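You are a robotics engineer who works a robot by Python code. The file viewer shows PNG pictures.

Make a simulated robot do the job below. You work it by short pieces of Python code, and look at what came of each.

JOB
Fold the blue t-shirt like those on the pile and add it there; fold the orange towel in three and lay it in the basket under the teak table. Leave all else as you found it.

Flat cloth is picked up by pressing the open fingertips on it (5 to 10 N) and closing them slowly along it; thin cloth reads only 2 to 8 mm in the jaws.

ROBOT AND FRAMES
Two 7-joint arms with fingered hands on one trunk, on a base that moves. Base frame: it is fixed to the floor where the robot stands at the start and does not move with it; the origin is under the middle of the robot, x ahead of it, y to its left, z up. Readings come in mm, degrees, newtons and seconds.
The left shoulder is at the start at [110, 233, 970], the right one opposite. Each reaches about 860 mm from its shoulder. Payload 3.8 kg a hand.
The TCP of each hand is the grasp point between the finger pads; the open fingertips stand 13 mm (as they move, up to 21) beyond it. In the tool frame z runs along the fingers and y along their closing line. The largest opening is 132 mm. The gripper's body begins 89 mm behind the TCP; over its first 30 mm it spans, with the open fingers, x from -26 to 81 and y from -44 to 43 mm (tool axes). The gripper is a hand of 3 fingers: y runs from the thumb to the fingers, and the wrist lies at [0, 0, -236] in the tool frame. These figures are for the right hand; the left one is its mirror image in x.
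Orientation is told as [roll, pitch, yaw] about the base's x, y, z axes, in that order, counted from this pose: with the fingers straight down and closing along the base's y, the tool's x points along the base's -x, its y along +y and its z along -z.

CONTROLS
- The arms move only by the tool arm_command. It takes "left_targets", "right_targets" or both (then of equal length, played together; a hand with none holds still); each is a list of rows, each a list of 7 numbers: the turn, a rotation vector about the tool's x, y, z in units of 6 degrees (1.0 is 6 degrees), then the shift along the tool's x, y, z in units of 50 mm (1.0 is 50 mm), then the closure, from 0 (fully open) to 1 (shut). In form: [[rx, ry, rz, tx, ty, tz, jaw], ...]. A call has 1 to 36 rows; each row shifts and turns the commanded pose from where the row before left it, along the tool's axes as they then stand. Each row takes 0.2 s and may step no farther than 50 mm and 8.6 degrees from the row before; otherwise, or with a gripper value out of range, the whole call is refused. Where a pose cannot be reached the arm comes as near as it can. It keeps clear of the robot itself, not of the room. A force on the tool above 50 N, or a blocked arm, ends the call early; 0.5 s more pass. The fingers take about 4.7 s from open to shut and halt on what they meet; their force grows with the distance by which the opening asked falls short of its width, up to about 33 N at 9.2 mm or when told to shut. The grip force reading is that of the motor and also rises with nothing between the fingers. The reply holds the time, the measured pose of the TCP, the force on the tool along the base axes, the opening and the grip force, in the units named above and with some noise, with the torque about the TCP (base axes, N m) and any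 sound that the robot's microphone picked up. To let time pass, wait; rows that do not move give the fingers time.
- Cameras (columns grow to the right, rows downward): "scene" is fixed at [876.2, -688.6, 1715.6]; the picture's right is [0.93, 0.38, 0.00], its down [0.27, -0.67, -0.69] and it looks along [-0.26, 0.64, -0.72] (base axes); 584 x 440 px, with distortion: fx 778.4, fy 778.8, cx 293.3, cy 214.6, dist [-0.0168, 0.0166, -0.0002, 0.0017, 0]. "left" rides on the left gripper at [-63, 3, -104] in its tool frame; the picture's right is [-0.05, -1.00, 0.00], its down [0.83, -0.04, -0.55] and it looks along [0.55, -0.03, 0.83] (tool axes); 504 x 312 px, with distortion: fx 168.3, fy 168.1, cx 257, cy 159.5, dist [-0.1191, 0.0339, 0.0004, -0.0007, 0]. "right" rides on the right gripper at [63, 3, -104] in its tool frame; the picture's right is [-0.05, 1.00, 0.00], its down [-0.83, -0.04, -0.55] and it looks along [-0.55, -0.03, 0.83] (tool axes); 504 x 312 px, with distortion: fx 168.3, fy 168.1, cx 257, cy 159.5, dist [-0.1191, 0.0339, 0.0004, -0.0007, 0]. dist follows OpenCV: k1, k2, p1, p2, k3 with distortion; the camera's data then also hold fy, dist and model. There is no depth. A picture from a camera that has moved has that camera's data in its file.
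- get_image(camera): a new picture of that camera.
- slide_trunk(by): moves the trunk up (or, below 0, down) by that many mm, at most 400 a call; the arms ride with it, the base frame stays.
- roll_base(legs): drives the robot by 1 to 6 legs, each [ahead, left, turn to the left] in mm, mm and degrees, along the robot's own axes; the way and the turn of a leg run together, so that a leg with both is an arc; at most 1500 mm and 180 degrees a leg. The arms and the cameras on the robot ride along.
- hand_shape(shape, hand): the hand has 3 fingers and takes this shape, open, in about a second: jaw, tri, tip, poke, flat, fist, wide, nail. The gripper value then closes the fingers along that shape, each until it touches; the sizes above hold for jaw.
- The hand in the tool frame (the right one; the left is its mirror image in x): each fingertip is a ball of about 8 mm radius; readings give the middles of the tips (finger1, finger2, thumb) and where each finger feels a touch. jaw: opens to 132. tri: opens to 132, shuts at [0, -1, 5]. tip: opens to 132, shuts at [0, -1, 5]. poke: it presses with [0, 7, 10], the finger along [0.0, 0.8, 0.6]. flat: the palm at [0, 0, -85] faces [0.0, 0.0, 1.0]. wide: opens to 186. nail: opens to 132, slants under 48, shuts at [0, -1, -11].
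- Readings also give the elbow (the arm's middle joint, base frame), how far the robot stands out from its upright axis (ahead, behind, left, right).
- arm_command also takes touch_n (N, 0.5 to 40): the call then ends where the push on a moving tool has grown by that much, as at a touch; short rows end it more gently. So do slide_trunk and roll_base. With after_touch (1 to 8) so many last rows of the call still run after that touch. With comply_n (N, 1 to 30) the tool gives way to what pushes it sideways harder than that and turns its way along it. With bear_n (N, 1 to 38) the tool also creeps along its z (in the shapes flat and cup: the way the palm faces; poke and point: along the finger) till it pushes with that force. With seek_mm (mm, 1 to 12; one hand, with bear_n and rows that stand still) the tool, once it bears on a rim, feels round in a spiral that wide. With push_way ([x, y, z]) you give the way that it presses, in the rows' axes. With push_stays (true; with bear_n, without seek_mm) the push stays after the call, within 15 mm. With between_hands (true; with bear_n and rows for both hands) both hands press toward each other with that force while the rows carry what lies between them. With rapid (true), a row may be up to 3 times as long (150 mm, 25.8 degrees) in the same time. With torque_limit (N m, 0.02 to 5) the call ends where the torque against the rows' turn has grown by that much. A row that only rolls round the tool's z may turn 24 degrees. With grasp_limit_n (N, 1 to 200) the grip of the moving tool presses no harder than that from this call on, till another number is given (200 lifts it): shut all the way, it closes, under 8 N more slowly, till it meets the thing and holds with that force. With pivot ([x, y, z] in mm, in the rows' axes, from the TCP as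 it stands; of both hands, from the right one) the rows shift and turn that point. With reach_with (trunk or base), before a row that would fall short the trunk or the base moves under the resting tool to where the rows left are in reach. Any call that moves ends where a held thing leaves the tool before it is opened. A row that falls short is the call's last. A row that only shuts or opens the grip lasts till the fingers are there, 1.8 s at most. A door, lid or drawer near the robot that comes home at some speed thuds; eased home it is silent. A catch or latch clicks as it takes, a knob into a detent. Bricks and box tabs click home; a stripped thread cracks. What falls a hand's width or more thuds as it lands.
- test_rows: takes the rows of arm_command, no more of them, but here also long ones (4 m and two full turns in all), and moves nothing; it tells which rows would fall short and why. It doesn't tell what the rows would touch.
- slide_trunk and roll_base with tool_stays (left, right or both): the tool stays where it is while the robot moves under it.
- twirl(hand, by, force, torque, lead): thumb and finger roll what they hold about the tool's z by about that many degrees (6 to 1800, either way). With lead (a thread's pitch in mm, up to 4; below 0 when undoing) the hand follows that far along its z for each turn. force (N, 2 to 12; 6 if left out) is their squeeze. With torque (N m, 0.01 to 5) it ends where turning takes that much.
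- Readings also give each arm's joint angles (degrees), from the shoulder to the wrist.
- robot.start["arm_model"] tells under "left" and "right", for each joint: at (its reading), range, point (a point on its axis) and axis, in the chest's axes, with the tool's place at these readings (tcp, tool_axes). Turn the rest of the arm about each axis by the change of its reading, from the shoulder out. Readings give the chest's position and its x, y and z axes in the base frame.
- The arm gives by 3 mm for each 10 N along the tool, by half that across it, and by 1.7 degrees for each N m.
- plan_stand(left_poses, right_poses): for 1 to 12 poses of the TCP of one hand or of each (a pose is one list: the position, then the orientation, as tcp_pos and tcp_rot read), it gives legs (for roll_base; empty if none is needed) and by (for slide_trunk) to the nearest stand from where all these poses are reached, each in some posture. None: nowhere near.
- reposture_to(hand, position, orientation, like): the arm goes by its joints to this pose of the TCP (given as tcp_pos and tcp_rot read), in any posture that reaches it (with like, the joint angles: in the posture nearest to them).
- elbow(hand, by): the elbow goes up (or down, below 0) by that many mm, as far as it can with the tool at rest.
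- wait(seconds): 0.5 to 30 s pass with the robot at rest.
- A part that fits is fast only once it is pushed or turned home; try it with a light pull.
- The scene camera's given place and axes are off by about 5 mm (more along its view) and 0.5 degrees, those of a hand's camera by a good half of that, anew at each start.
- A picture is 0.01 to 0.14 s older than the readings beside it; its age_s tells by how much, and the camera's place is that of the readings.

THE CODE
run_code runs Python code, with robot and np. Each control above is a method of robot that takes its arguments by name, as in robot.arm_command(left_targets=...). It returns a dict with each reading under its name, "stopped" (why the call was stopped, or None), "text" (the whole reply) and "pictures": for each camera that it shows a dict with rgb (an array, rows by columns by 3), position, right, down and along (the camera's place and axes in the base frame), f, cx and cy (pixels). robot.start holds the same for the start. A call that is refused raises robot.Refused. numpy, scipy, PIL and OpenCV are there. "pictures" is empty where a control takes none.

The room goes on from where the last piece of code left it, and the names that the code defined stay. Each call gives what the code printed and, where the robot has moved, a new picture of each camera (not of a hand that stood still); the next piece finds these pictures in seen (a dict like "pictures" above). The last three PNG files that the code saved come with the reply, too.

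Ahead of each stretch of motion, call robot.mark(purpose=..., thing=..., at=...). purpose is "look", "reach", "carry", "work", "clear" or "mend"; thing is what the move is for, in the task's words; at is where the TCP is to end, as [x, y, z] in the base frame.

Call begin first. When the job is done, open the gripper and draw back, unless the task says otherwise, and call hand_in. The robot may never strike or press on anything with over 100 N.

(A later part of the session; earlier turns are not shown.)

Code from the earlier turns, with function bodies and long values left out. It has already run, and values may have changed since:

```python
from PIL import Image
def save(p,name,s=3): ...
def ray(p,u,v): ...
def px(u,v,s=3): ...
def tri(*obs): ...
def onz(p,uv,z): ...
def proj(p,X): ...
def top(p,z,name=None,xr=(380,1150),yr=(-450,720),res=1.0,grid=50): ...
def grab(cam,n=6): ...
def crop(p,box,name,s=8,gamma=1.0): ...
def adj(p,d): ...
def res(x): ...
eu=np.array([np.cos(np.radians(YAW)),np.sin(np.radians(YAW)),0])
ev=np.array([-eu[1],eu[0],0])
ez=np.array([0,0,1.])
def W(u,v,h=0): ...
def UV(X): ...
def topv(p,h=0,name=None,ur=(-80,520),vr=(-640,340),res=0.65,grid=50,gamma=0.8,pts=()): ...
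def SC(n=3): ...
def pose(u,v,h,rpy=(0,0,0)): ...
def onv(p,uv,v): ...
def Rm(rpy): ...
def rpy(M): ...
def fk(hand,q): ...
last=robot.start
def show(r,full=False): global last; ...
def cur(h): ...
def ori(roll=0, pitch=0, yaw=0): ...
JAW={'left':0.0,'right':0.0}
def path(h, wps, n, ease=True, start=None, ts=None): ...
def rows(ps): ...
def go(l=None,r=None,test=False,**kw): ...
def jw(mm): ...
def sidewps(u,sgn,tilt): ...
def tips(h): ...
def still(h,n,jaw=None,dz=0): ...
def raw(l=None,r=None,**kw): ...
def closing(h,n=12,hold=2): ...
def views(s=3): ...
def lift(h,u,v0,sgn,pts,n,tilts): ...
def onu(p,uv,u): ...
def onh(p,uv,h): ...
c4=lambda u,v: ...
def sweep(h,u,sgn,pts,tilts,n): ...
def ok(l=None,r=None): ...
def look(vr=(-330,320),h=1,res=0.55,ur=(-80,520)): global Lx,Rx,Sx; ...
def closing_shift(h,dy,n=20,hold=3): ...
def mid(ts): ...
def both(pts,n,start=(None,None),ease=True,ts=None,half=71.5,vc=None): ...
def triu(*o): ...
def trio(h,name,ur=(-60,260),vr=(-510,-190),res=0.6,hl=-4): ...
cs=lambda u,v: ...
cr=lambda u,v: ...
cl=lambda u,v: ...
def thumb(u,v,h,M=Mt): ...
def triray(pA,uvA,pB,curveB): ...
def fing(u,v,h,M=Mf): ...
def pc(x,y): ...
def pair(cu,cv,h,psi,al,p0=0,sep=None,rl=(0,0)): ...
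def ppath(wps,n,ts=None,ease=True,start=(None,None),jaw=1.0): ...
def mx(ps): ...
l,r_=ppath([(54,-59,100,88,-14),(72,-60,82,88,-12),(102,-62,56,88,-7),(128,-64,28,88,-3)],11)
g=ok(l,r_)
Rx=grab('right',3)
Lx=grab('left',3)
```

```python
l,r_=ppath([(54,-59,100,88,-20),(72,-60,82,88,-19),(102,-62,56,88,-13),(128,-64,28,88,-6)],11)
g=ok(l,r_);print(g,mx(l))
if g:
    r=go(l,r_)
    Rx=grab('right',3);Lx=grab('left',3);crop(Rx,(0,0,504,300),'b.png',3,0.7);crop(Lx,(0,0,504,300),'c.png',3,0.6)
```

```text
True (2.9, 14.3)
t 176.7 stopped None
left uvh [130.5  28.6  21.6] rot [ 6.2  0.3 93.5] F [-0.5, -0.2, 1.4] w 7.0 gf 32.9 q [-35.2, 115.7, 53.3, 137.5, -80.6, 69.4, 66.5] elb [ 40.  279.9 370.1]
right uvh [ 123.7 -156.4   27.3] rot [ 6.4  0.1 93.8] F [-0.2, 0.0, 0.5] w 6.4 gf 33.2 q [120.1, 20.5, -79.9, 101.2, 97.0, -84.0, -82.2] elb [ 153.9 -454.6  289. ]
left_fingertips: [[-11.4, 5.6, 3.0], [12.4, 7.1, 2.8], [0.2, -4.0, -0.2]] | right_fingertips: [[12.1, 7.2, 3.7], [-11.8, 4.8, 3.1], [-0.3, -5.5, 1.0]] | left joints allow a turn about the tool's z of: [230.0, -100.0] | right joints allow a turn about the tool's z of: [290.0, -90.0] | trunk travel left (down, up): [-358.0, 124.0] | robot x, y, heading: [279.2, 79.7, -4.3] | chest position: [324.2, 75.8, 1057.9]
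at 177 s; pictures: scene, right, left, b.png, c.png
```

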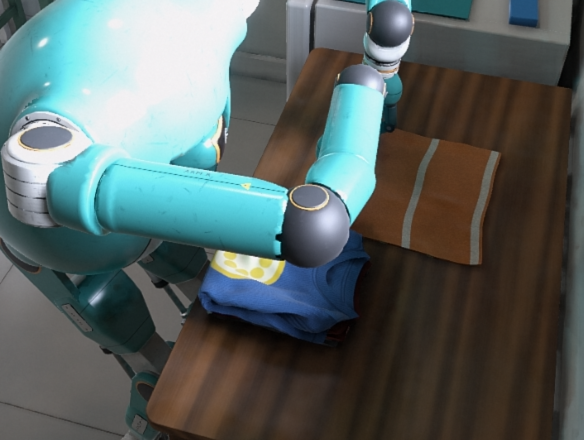

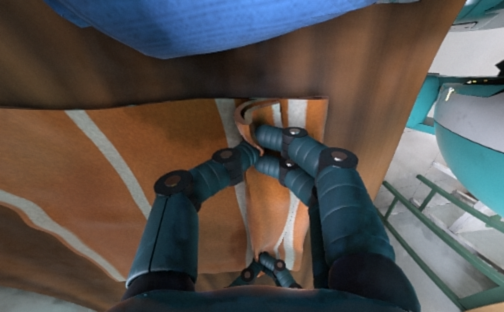

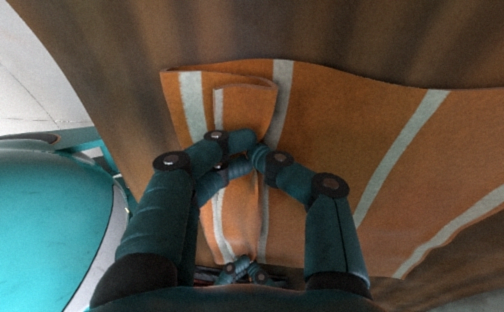

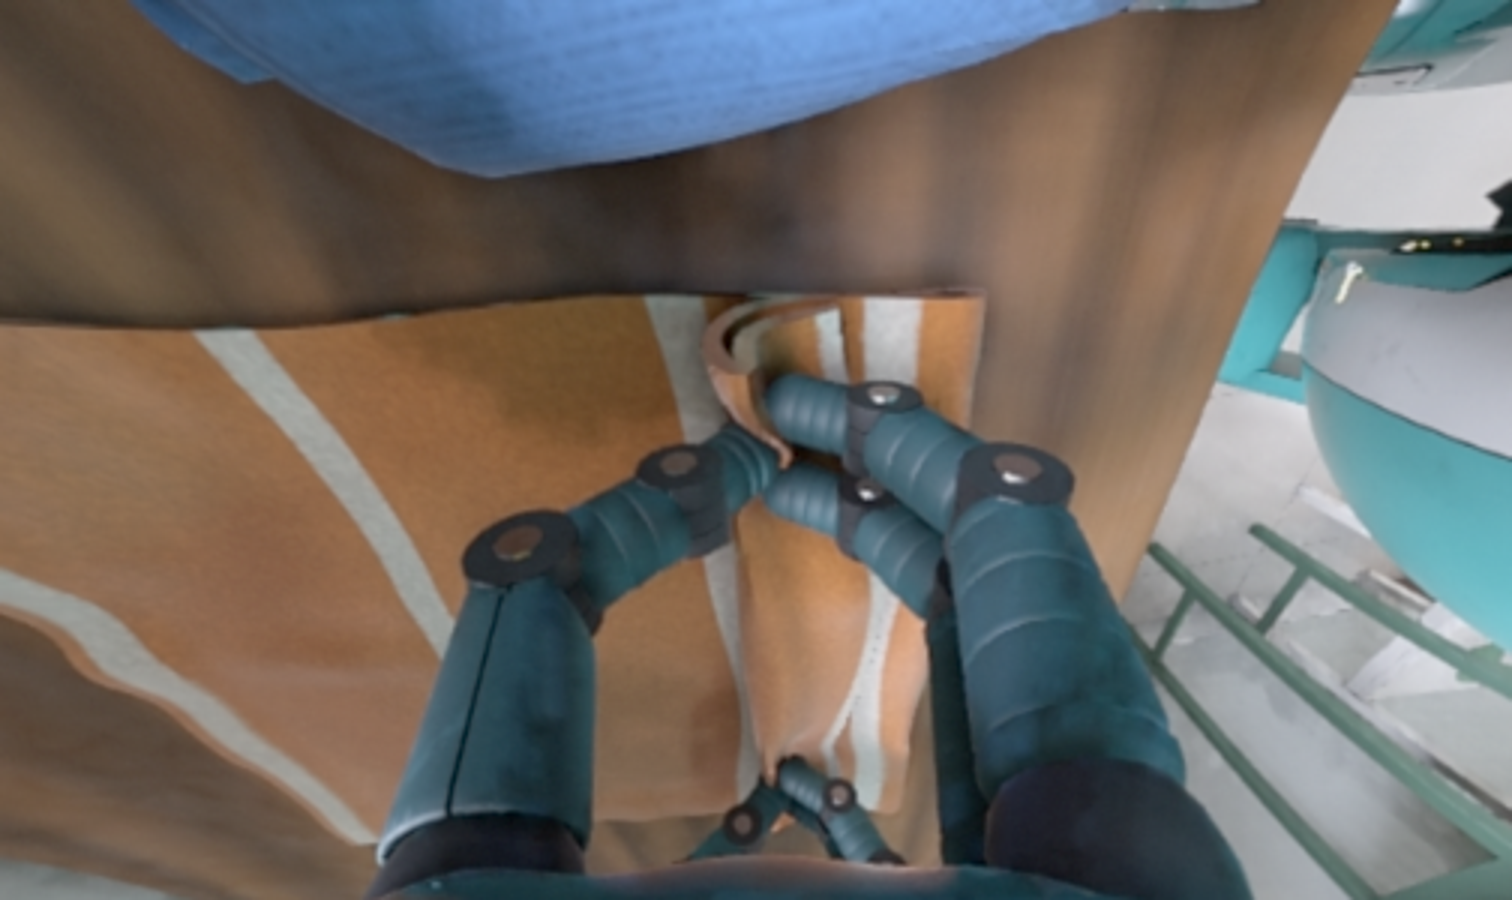

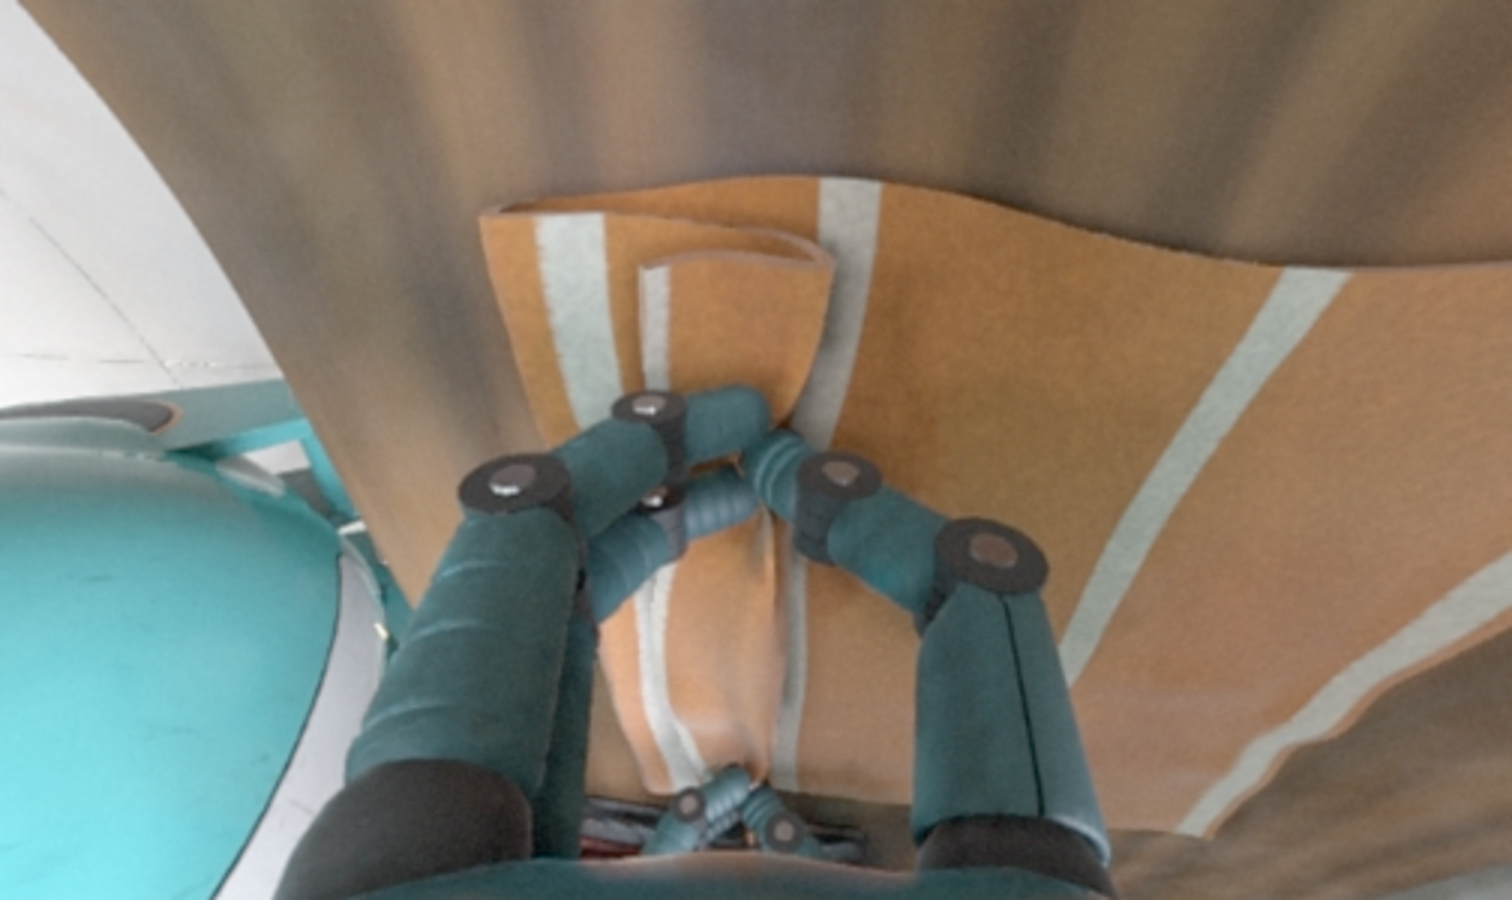

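```python
print([ (nm,np.round(onh(Rx,px(*q),h_))) for nm,q,h_ in (('fold',(985,297),8),('s2',(892,298),8))],[ (nm,np.round(onh(Lx,px(*q),h_))) for nm,q,h_ in (('fold',(481,215),2),('s2',(570,213),2))])
robot.mark(purpose="clear",thing="orange towel",at=[float(x) for x in W(235,-64,62)])
l,r_=ppath([(132,-64,30,88,-6),(158,-64,31.5,88,-5),(192,-64,33,88,-3),(235,-64,62,88,0)],13,ts=[0,4,7,10,13],ease=False,jaw=[jw(16),jw(28),jw(40),jw(40)])
for p in (l,r_):
    for i in (1,2,3): p[i]=(p[i][0],p[i][1],jw(16))
g=ok(l,r_);print(g,mx(l))
if g:
    r=go(l,r_)
    look(vr=(-300,200),h=6,res=0.55,ur=(-40,500))
```

```text
[('fold', array([  64., -183.,    8.])), ('s2', array([  88., -185.,    8.]))] [('fold', array([56., 80.,  2.])), ('s2', array([80., 80.,  2.]))]
True (1.0, 20.6)
t 179.8 stopped None
left uvh [238.5  29.9  57.2] rot [ 0.1 -0.1 94. ] F [-0.1, 0.0, 0.5] w 39.4 gf 0.1 q [-31.3, 122.6, 54.3, 119.9, -75.4, 70.1, 56.2] elb [ 65.6 254.1 388.1]
right uvh [ 231.9 -158.1   62.8] rot [ 0.  -0.1 94.3] F [0.1, 0.5, 0.2] w 39.0 gf 0.1 q [124.4, 20.2, -78.9, 83.9, 95.9, -86.7, -98.2] elb [ 151.6 -446.5  313.1]
left_fingertips: [[-11.3, 27.8, 5.5], [11.2, 28.7, 5.0], [-0.6, -28.5, 4.3]] | right_fingertips: [[11.2, 28.0, 5.9], [-11.9, 28.4, 5.8], [-0.4, -29.5, 3.1]] | left joints allow a turn about the tool's z of: [230.0, -110.0] | right joints allow a turn about the tool's z of: [300.0, -70.0] | trunk travel left (down, up): [-358.0, 124.0] | robot x, y, heading: [279.2, 79.7, -4.3] | chest position: [324.5, 75.8, 1057.4]
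at 180 s; pictures: scene, right, left, t1.png, b.png, c.png
```

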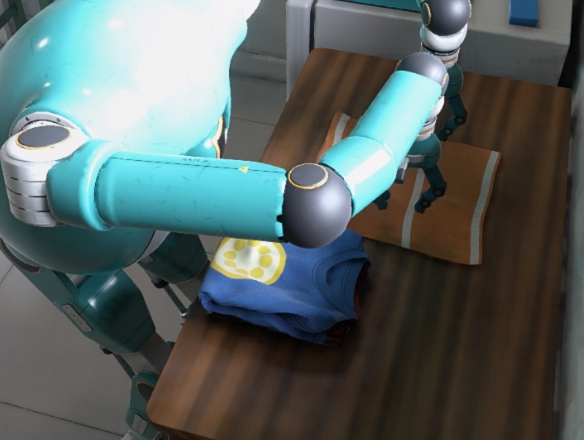

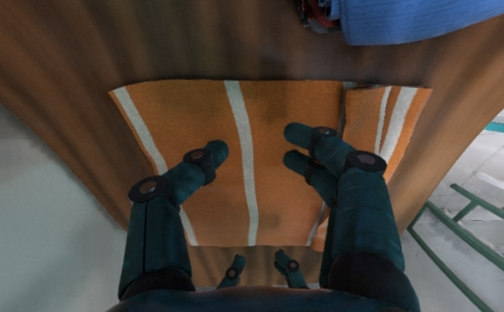

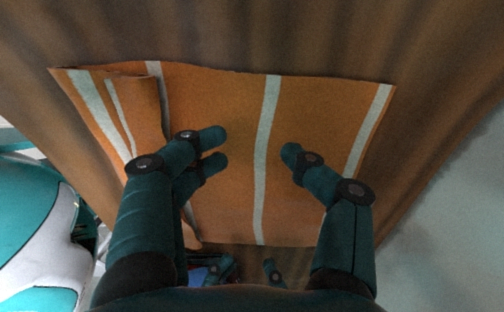

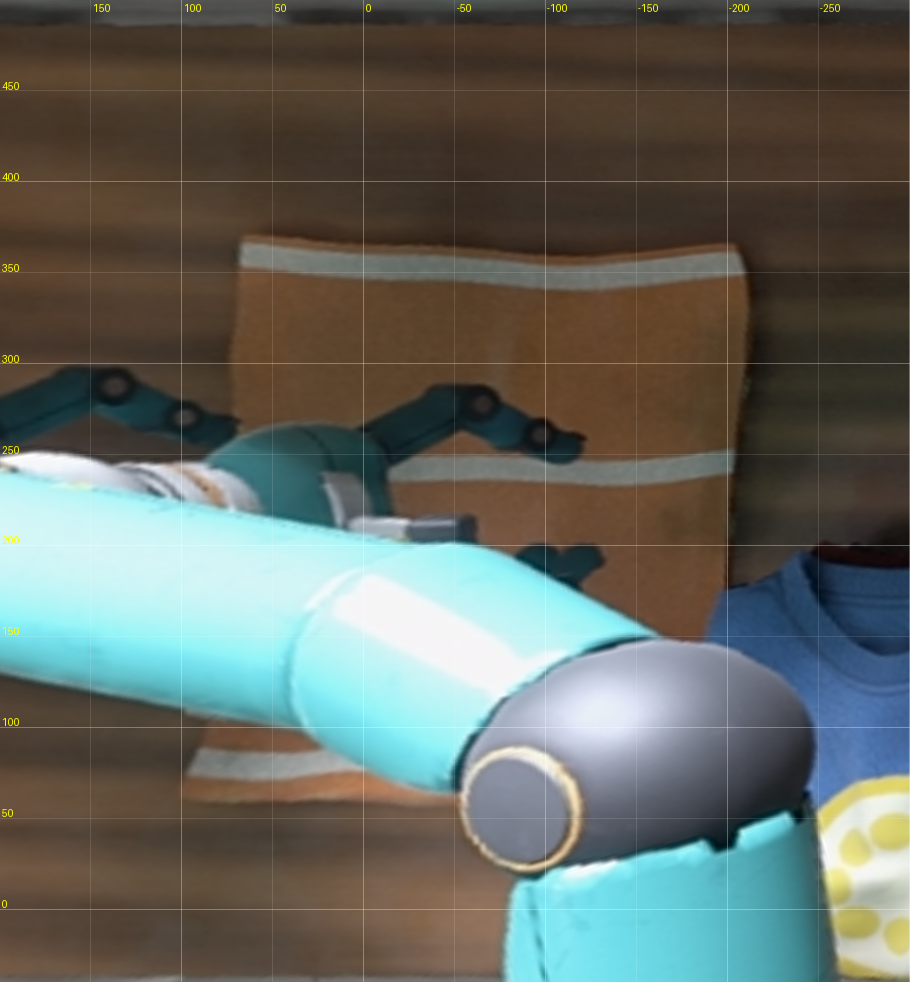

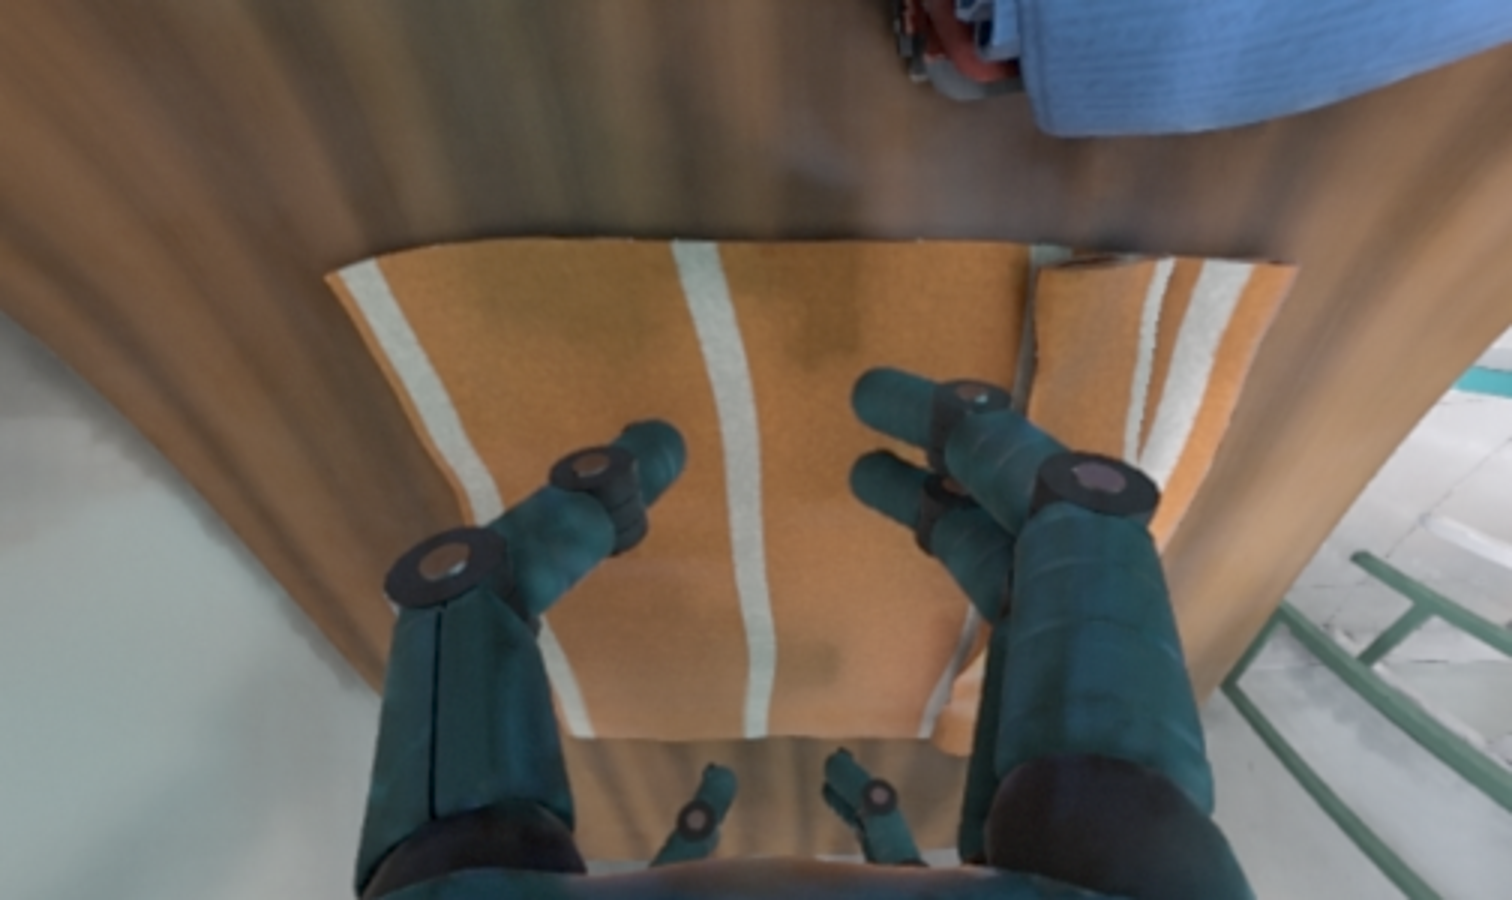

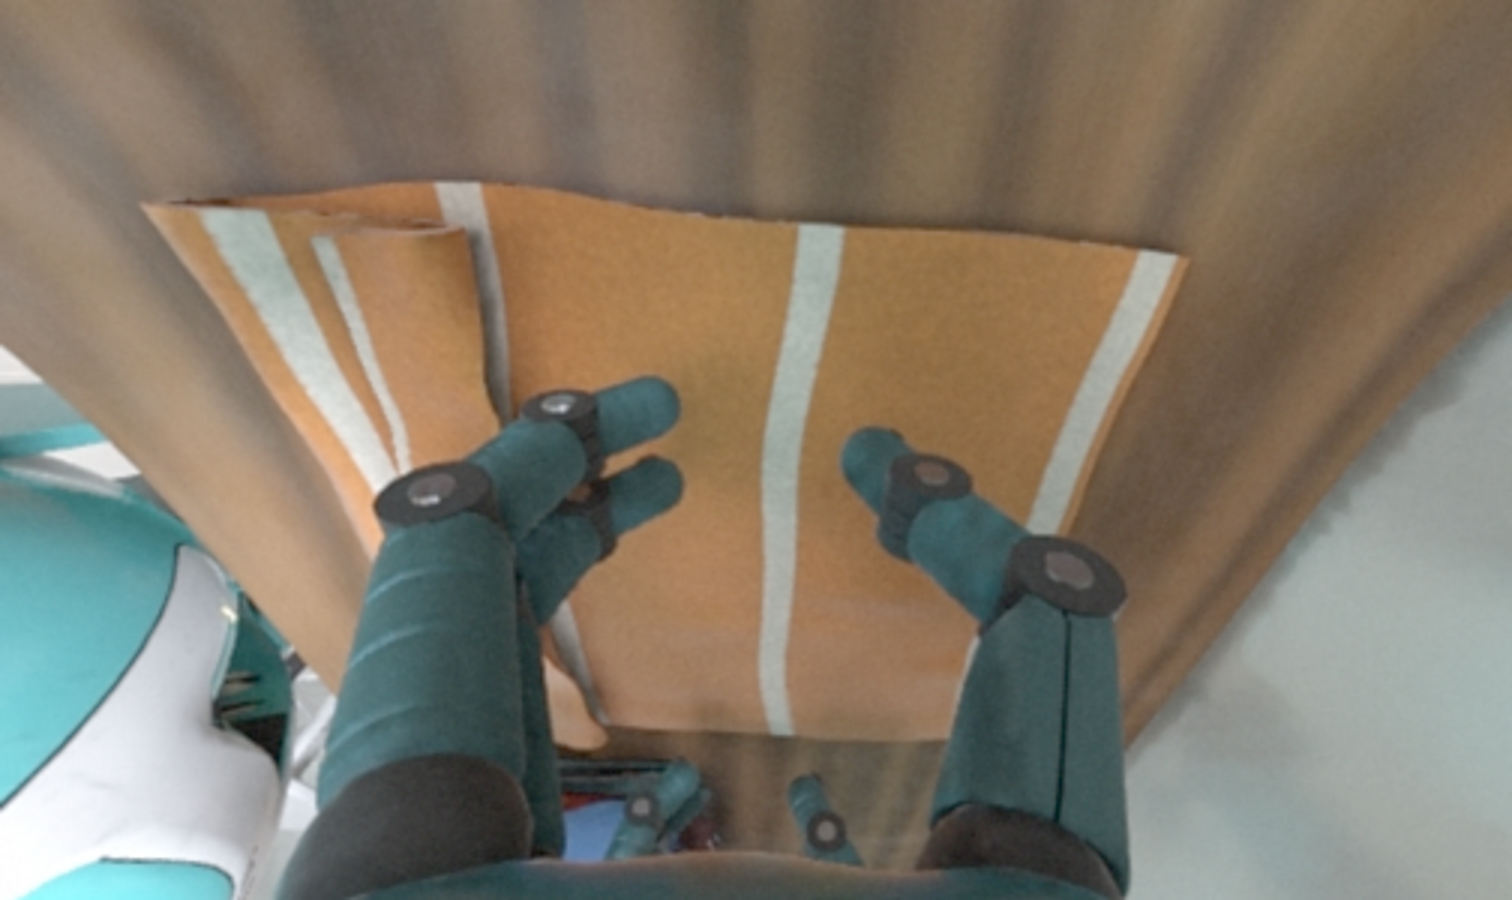

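```python
robot.mark(purpose="mend",thing="orange towel",at=[float(x) for x in W(80,-58,42)])
r=show(robot.roll_base(legs=[[-35,0,10.2]],tool_stays='both'))
SEP=156.
l,r_=ppath([(150,-60,60,89,2),(80,-58,44,89,4)],9,jaw=[jw(18),jw(2)])
print(ok(l,r_),mx(l))
```

```text
t 182.2 stopped None
left uvh [238.3  30.6  56.2] rot [ 0.   0.  94.1] F [-0.2, 0.3, 0.4] w 39.5 gf 0.1 q [-38.6, 144.1, 60.8, 101.3, -67.4, 66.5, 46.2] elb [ 32.6 218.3 401. ]
right uvh [ 232.1 -157.5   62.3] rot [-0.1 -0.3 94.3] F [0.0, 0.1, -0.1] w 39.0 gf 0.0 q [121.2, 33.2, -79.2, 88.9, 95.7, -86.5, -96.4] elb [ 160.4 -448.4  311.9]
left_fingertips: [[-11.3, 27.8, 5.5], [11.2, 28.7, 5.0], [-0.6, -28.5, 4.3]] | right_fingertips: [[11.2, 28.0, 5.9], [-11.9, 28.4, 5.8], [-0.4, -29.5, 3.1]] | trunk travel left (down, up): [-358.0, 124.0] | robot x, y, heading: [239.7, 78.1, 6.0] | chest position: [289.6, 83.3, 1056.8]
True (0.6, 21.7)
at 182 s; pictures: scene
```

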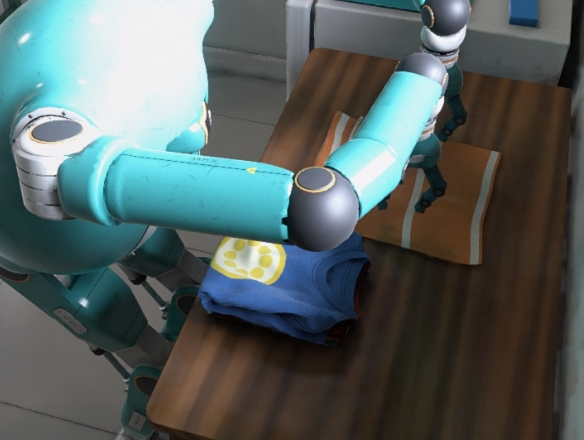

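```python
l2,r2=ppath([(78,-58,18,89,4)],2,start=(l[-1],r_[-1]),jaw=jw(2))
print(ok(l+l2[1:],r_+r2[1:]))
r=go(l,r_)
Rx=grab('right',3);Lx=grab('left',3)
a=topv(Rx,9,None,vr=(-230,-30),ur=(20,200),res=0.25,grid=10,pts=tips('right'))
b=topv(Lx,3,None,vr=(-80,120),ur=(20,200),res=0.25,grid=10,pts=tips('left'))
I=Image.new('RGB',(a.width*2,a.height));I.paste(b,(0,0));I.paste(a,(a.width,0));I.save('t1.png')
crop(Rx,(0,0,504,300),'b.png',3,0.7);crop(Lx,(0,0,504,300),'c.png',3,0.6)
print(np.round(tips('left')),np.round(tips('right')))
```

```text
True
t 184.6 stopped None
left uvh [81.  20.1 38.3] rot [-4.1  0.2 94.8] F [0.1, 0.0, 0.3] w 0.0 gf 28.3 q [-29.9, 129.9, 55.3, 141.0, -86.2, 62.2, 77.2] elb [-28.  274.9 404. ]
right uvh [  78.1 -136.4   44.4] rot [-3.8  0.2 94.7] F [-0.1, 0.1, 0.0] w 0.0 gf 22.7 q [123.3, 27.7, -80.6, 116.1, 90.2, -84.8, -63.6] elb [ 160.  -416.3  315. ]
left_fingertips: [[-12.2, 5.1, 4.1], [11.6, 4.4, 3.6], [0.1, -3.5, 2.9]] | right_fingertips: [[12.2, 5.1, 4.3], [-11.3, 5.4, 5.1], [0.3, -5.3, 4.0]] | left joints allow a turn about the tool's z of: [250.0, -90.0] | right joints allow a turn about the tool's z of: [230.0, -100.0] | trunk travel left (down, up): [-358.0, 124.0] | robot x, y, heading: [239.7, 78.1, 6.0] | chest position: [289.7, 83.2, 1056.4]
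[[76. 32. 34.]
 [77.  9. 34.]
 [85. 20. 36.]] [[  73. -148.   40.]
 [  73. -125.   39.]
 [  84. -137.   41.]]
at 185 s; pictures: scene, right, left, t1.png, b.png, c.png
```

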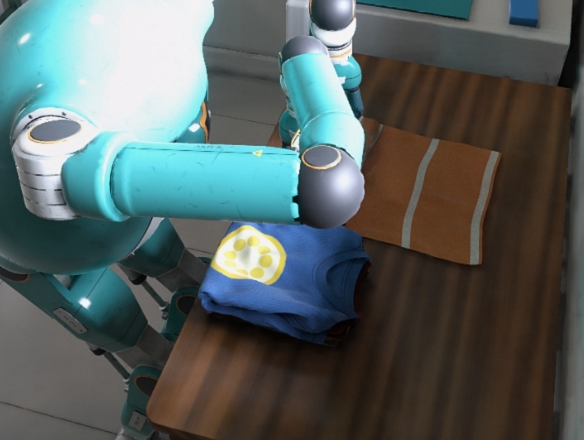

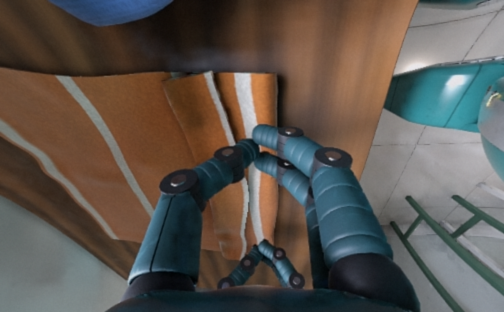

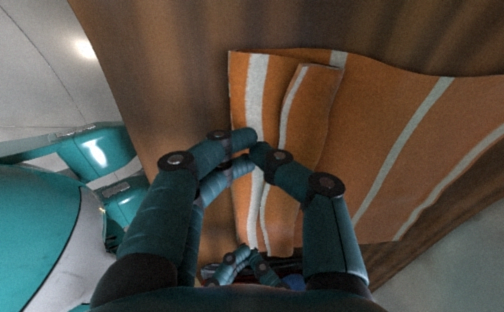

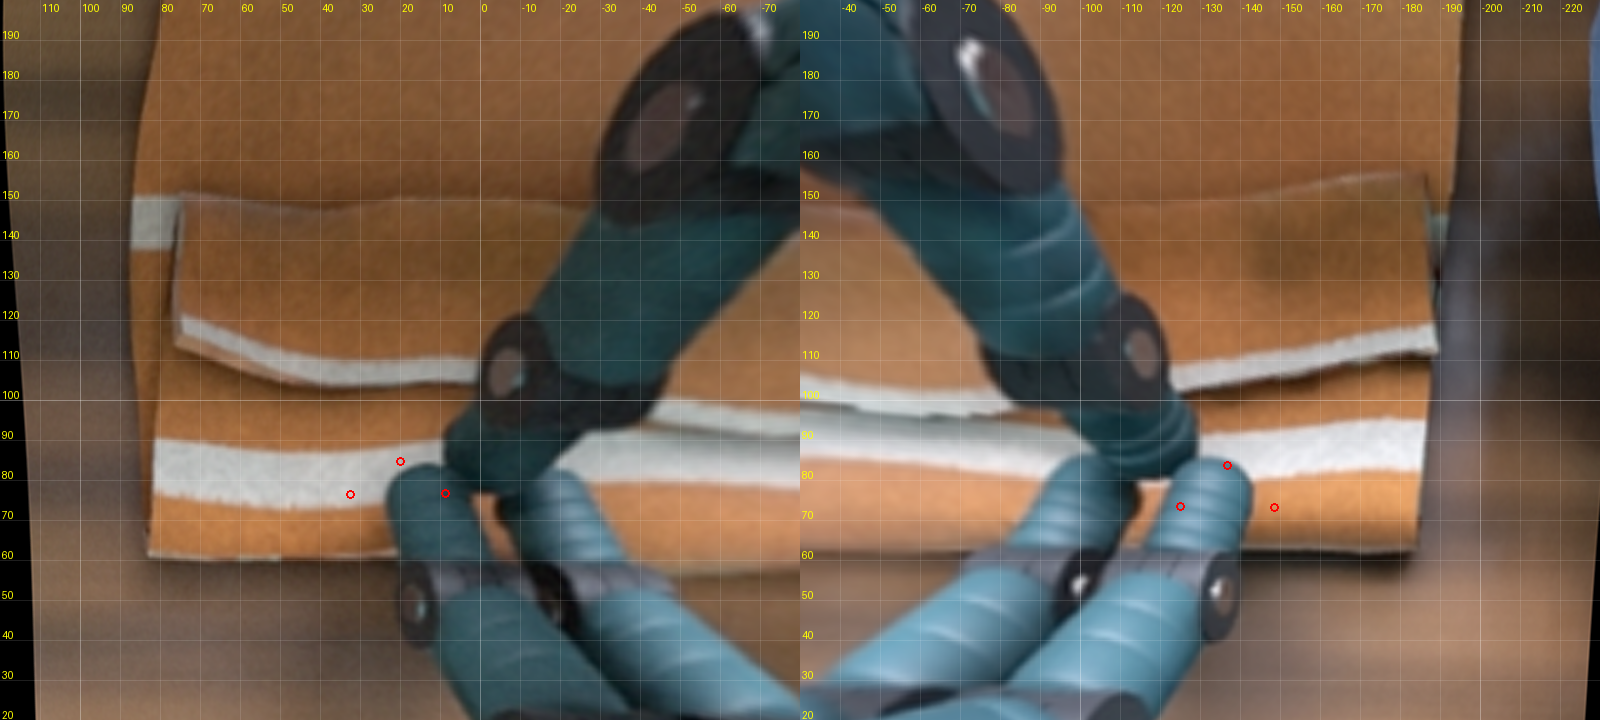

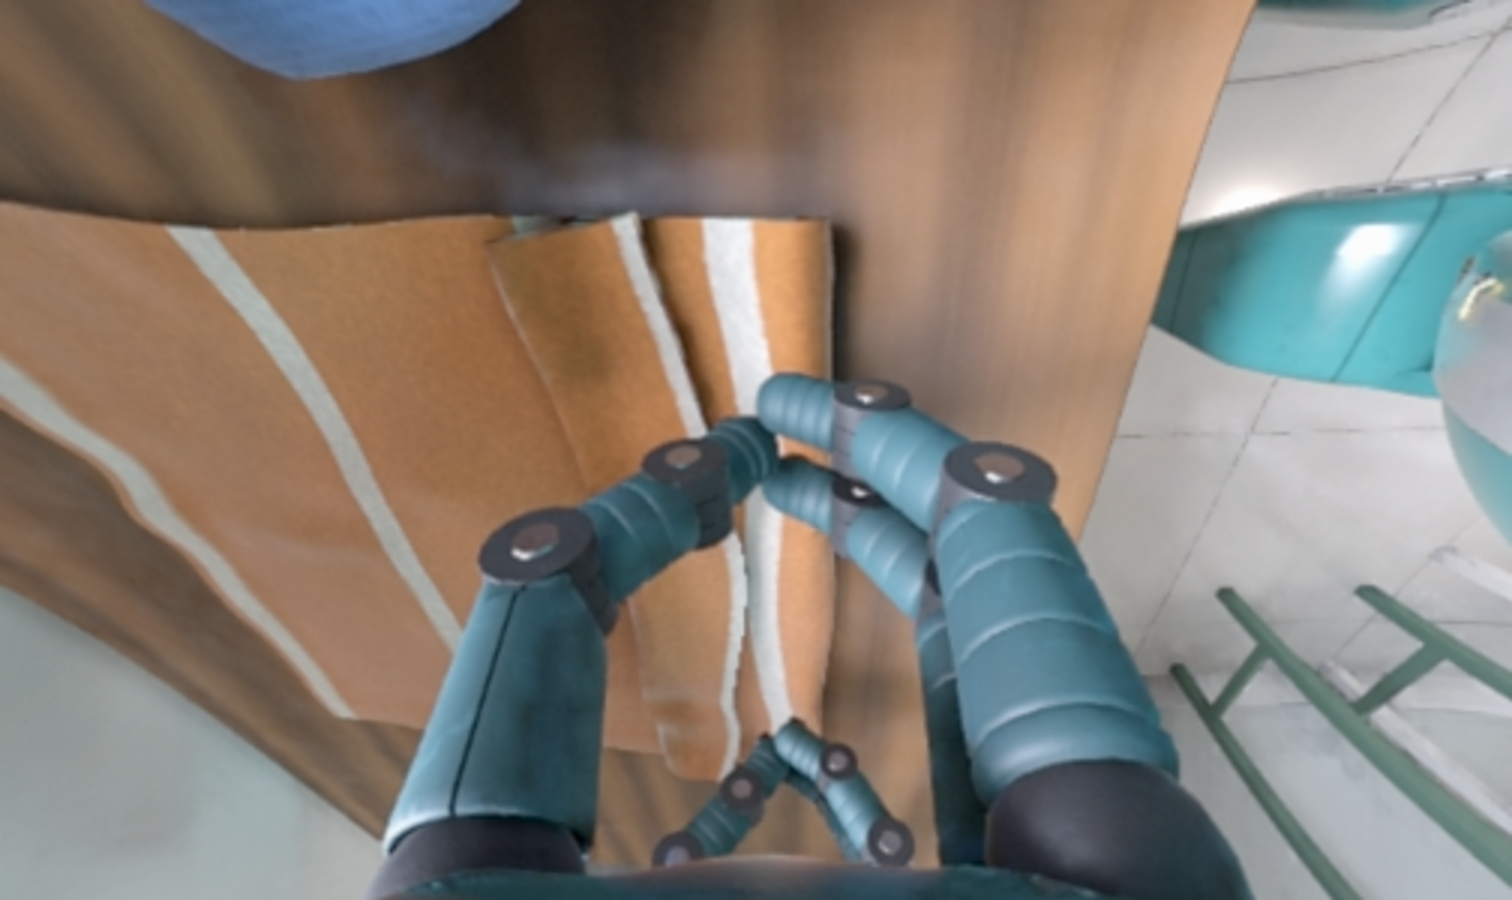

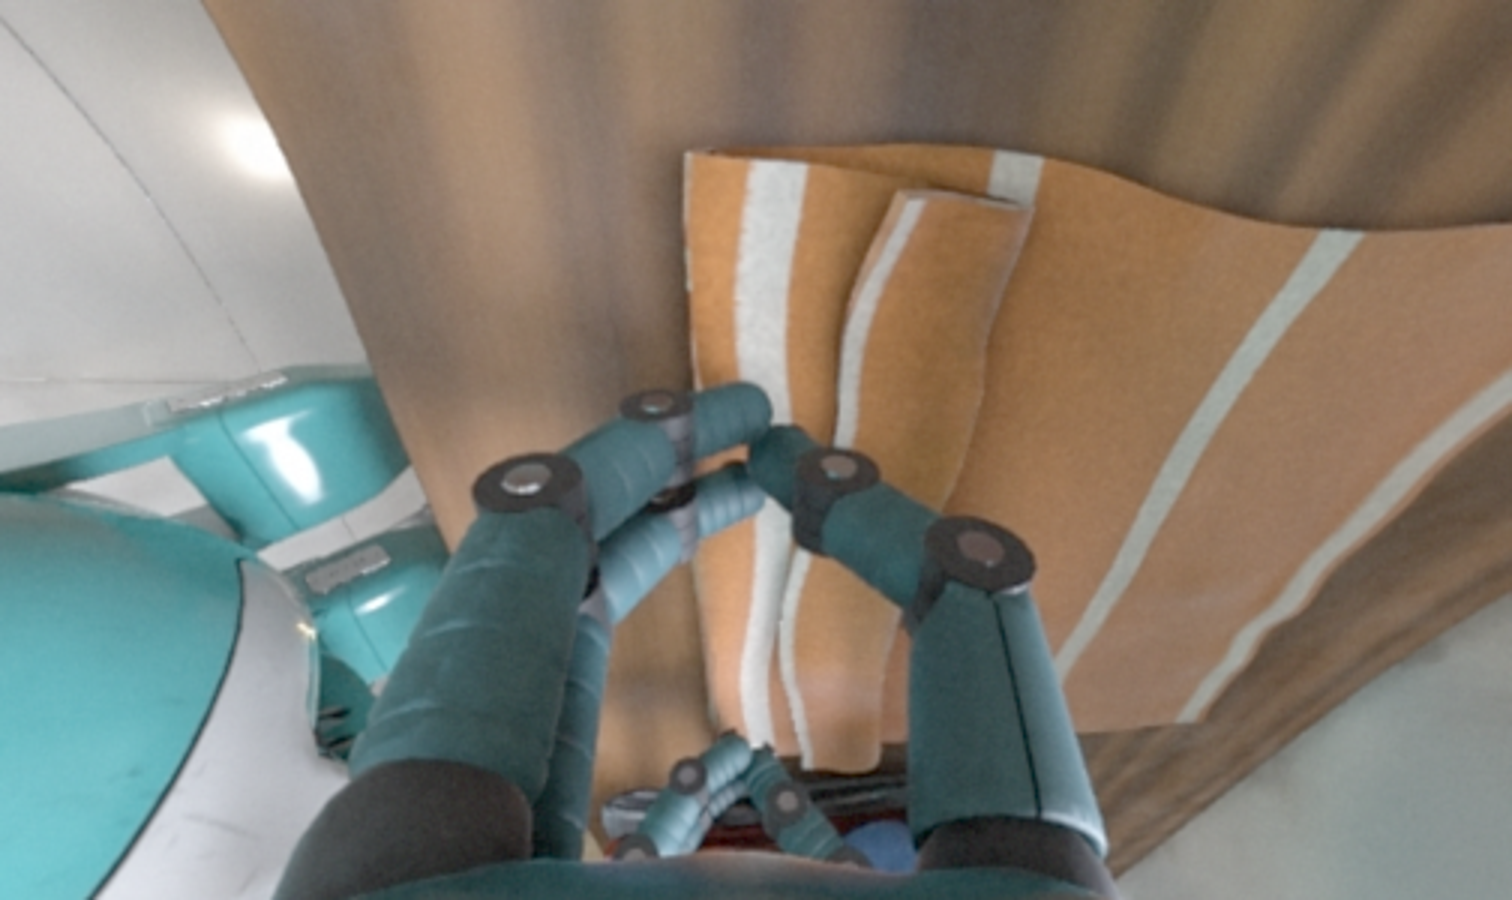

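```python
robot.mark(purpose="mend",thing="orange towel",at=[float(x) for x in W(122,-58,19)])
l,r_=ppath([(80,-58,22,89,4)],3,jaw=jw(2))
r=raw(rows(l)+still('left',3,dz=2),rows(r_)+still('right',3,dz=2),bear_n=3.5)
print(np.round(tips('left')),np.round(tips('right')))
def shift(h,du,dv,dh,M,j,n,**k):
    p=cur(h)[0];return path(h,[(p+du*eu+dv*ev+dh*ez,M,j)],n,ease=False,**k)
l=shift('left',43,0,0,ori(yaw=89,pitch=-2),jw(80),15);r_=shift('right',43,0,0,ori(yaw=89,pitch=-2),jw(80),15)
r=raw(rows(l),rows(r_),bear_n=3.5)
print(np.round(tips('left')),np.round(tips('right')))
Rx=grab('right',3);Lx=grab('left',3)
crop(Rx,(0,0,504,300),'b.png',3,0.7);crop(Lx,(0,0,504,300),'c.png',3,0.6)
```

```text
t 186.1 stopped None
left uvh [80.9 19.8 13.2] rot [-4.   0.  94.8] F [-0.8, -0.2, 3.4] w 0.0 gf 33.1 q [-33.2, 132.8, 52.7, 140.5, -91.6, 58.3, 80.2] elb [-13.7 265.3 400.2]
right uvh [  78.8 -135.4   16.5] rot [-4.3  0.  95.2] F [-0.2, 0.0, 1.0] w 0.0 gf 33.0 q [120.8, 26.5, -83.3, 115.8, 85.9, -83.2, -63.4] elb [ 161.2 -413.4  298. ]
left_fingertips: [[-12.2, -0.9, 1.5], [11.7, 0.1, 1.3], [-0.1, 1.9, -0.3]] | right_fingertips: [[12.0, 0.2, 2.0], [-11.7, -1.4, 2.1], [0.0, 2.7, 0.1]] | left joints allow a turn about the tool's z of: [250.0, -90.0] | right joints allow a turn about the tool's z of: [240.0, -100.0] | trunk travel left (down, up): [-358.0, 124.0] | robot x, y, heading: [239.7, 78.1, 6.0] | chest position: [289.4, 83.0, 1056.4]
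[[82. 32. 12.]
 [81.  8. 12.]
 [79. 20. 13.]] [[  79. -147.   14.]
 [  80. -124.   14.]
 [  76. -135.   16.]]
t 189.7 stopped None
left uvh [124.2  19.6  15.1] rot [-1.3  0.1 95.2] F [-3.0, -0.1, 10.0] w 85.9 gf 31.0 q [-34.3, 136.9, 53.5, 129.2, -82.3, 57.8, 69.6] elb [  2.8 249.7 403.1]
right uvh [ 122.9 -136.7   19.6] rot [-1.9 -0.4 94.9] F [-0.4, -0.4, 2.8] w 85.1 gf 14.8 q [119.3, 29.3, -82.0, 108.2, 88.8, -82.8, -74.1] elb [ 162.4 -430.5  293. ]
left_fingertips: [[-11.4, 51.5, 5.5], [11.6, 50.9, 5.2], [-0.3, -41.8, 4.9]] | right_fingertips: [[12.2, 51.1, 4.5], [-11.4, 52.2, 5.3], [0.2, -46.9, 3.7]] | left joints allow a turn about the tool's z of: [240.0, -100.0] | right joints allow a turn about the tool's z of: [250.0, -90.0] | trunk travel left (down, up): [-358.0, 124.0] | robot x, y, heading: [239.6, 78.1, 6.0] | chest position: [289.3, 82.9, 1056.2]
[[ 73.  32.   8.]
 [ 73.   9.   9.]
 [166.  19.  11.]] [[  72. -148.   13.]
 [  71. -124.   13.]
 [ 170. -138.   18.]]
at 190 s; pictures: scene, right, left, b.png, c.png
```

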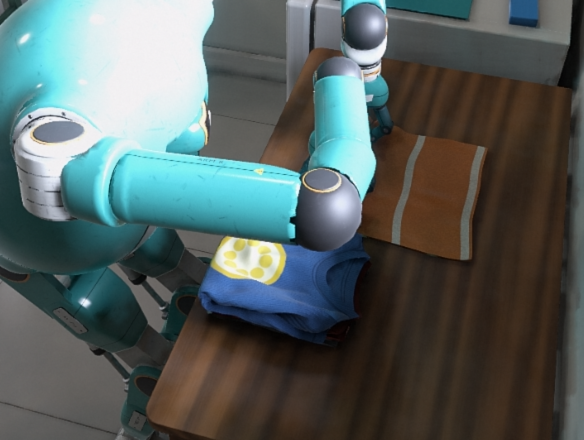

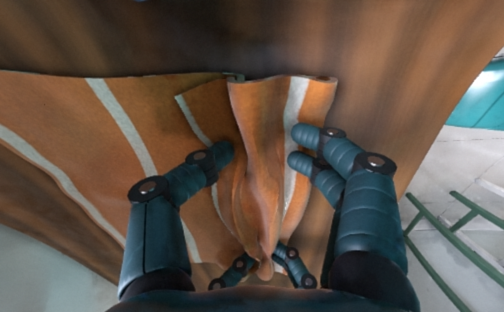

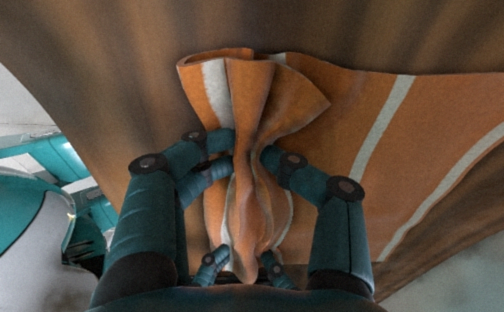

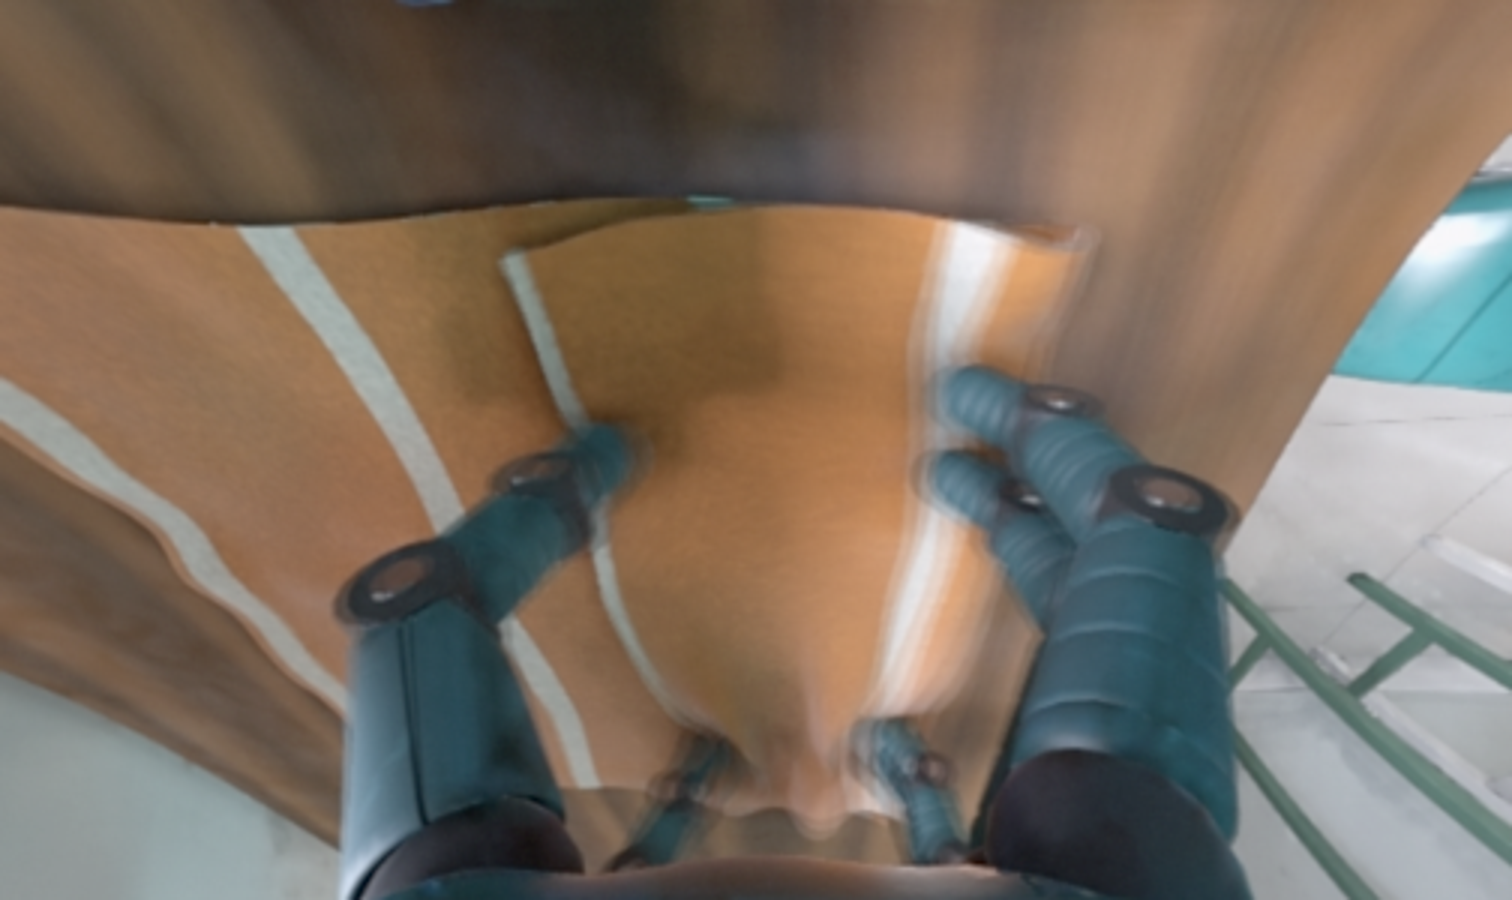

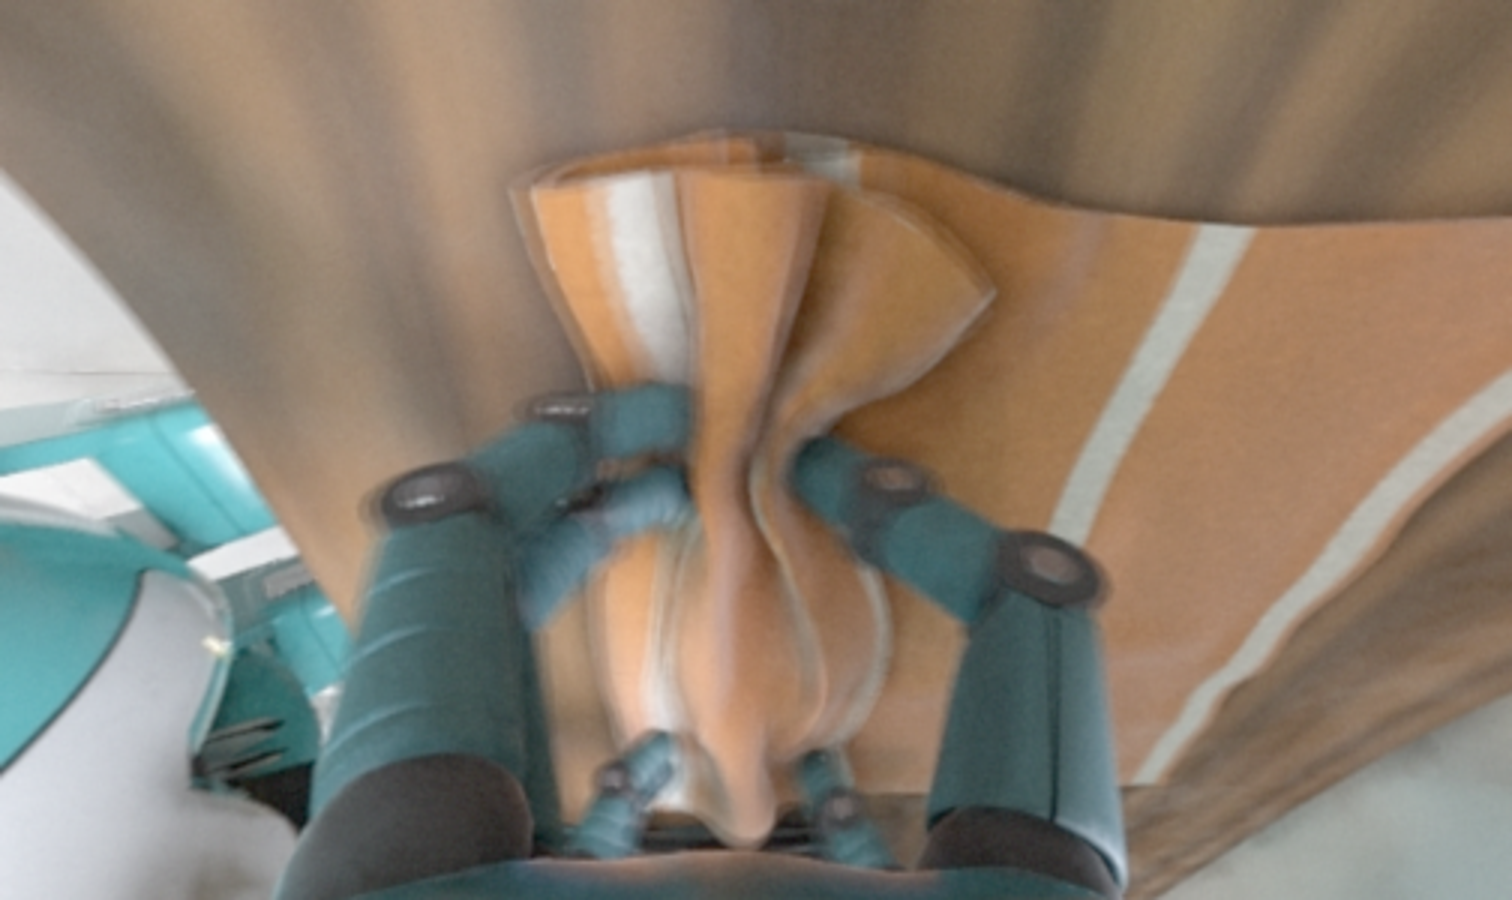

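```python
print(last['text'])
x=robot.get_image(camera='left');print(x.keys());print(x.get('text'))
Rx=grab('right',2);Lx=grab('left',2)
crop(Rx,(0,0,504,300),'b.png',3,0.7);crop(Lx,(0,0,504,300),'c.png',3,0.6)
print(rows(l)[-1],JAW)
```

```text
clock: 189.7
left_tcp_pos: [597.5, 343.8, 798.1]
left_tcp_rot: [-1.3, 0.1, 95.2]
left_ft_force: [-3.0, -0.1, 10.0]
left_torque: [-0.07, 0.45, 0.01]
left_width: 85.9
left_gripper_force: 31.0
left_shape: jaw
left_fingertips: [[-11.4, 51.5, 5.5], [11.6, 50.9, 5.2], [-0.3, -41.8, 4.9]]
left_joint angles: [-34.3, 136.9, 53.5, 129.2, -82.3, 57.8, 69.6]
left_elbow: [453.0, 560.2, 1186.1]
right_tcp_pos: [612.4, 188.2, 802.6]
right_tcp_rot: [-1.9, -0.4, 94.9]
right_ft_force: [-0.4, -0.4, 2.8]
right_torque: [0.07, 0.11, 0.01]
right_width: 85.1
right_gripper_force: 14.8
right_shape: jaw
right_fingertips: [[12.2, 51.1, 4.5], [-11.4, 52.2, 5.3], [0.2, -46.9, 3.7]]
right_joint angles: [119.3, 29.3, -82.0, 108.2, 88.8, -82.8, -74.1]
right_elbow: [682.0, -99.9, 1076.0]
left joints allow a turn about the tool's z of: [240.0, -100.0]
right joints allow a turn about the tool's z of: [250.0, -90.0]
trunk travel left (down, up): [-358.0, 124.0]
robot x, y, heading: [239.6, 78.1, 6.0]
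stands out: [480.0, 280.0, 530.0, 310.0]
chest position: [289.3, 82.9, 1056.2]
chest axes: [[0.8746, 0.0923, -0.4759], [-0.1048, 0.9945, 0.0002], [0.4733, 0.0497, 0.8795]]
dict_keys(['stopped', 'text', 'taken', 'pictures'])
taken
[-0.022226035666535925, -0.00046319122979750297, -0.0014290031936018083, -0.0010086681205348177, -0.05728471806649732, 0.002134192066255238, 0.3939393939393939] {'left': 0.3939393939393939, 'right': 0.3939393939393939}
at 191 s; pictures: b.png, c.png
```

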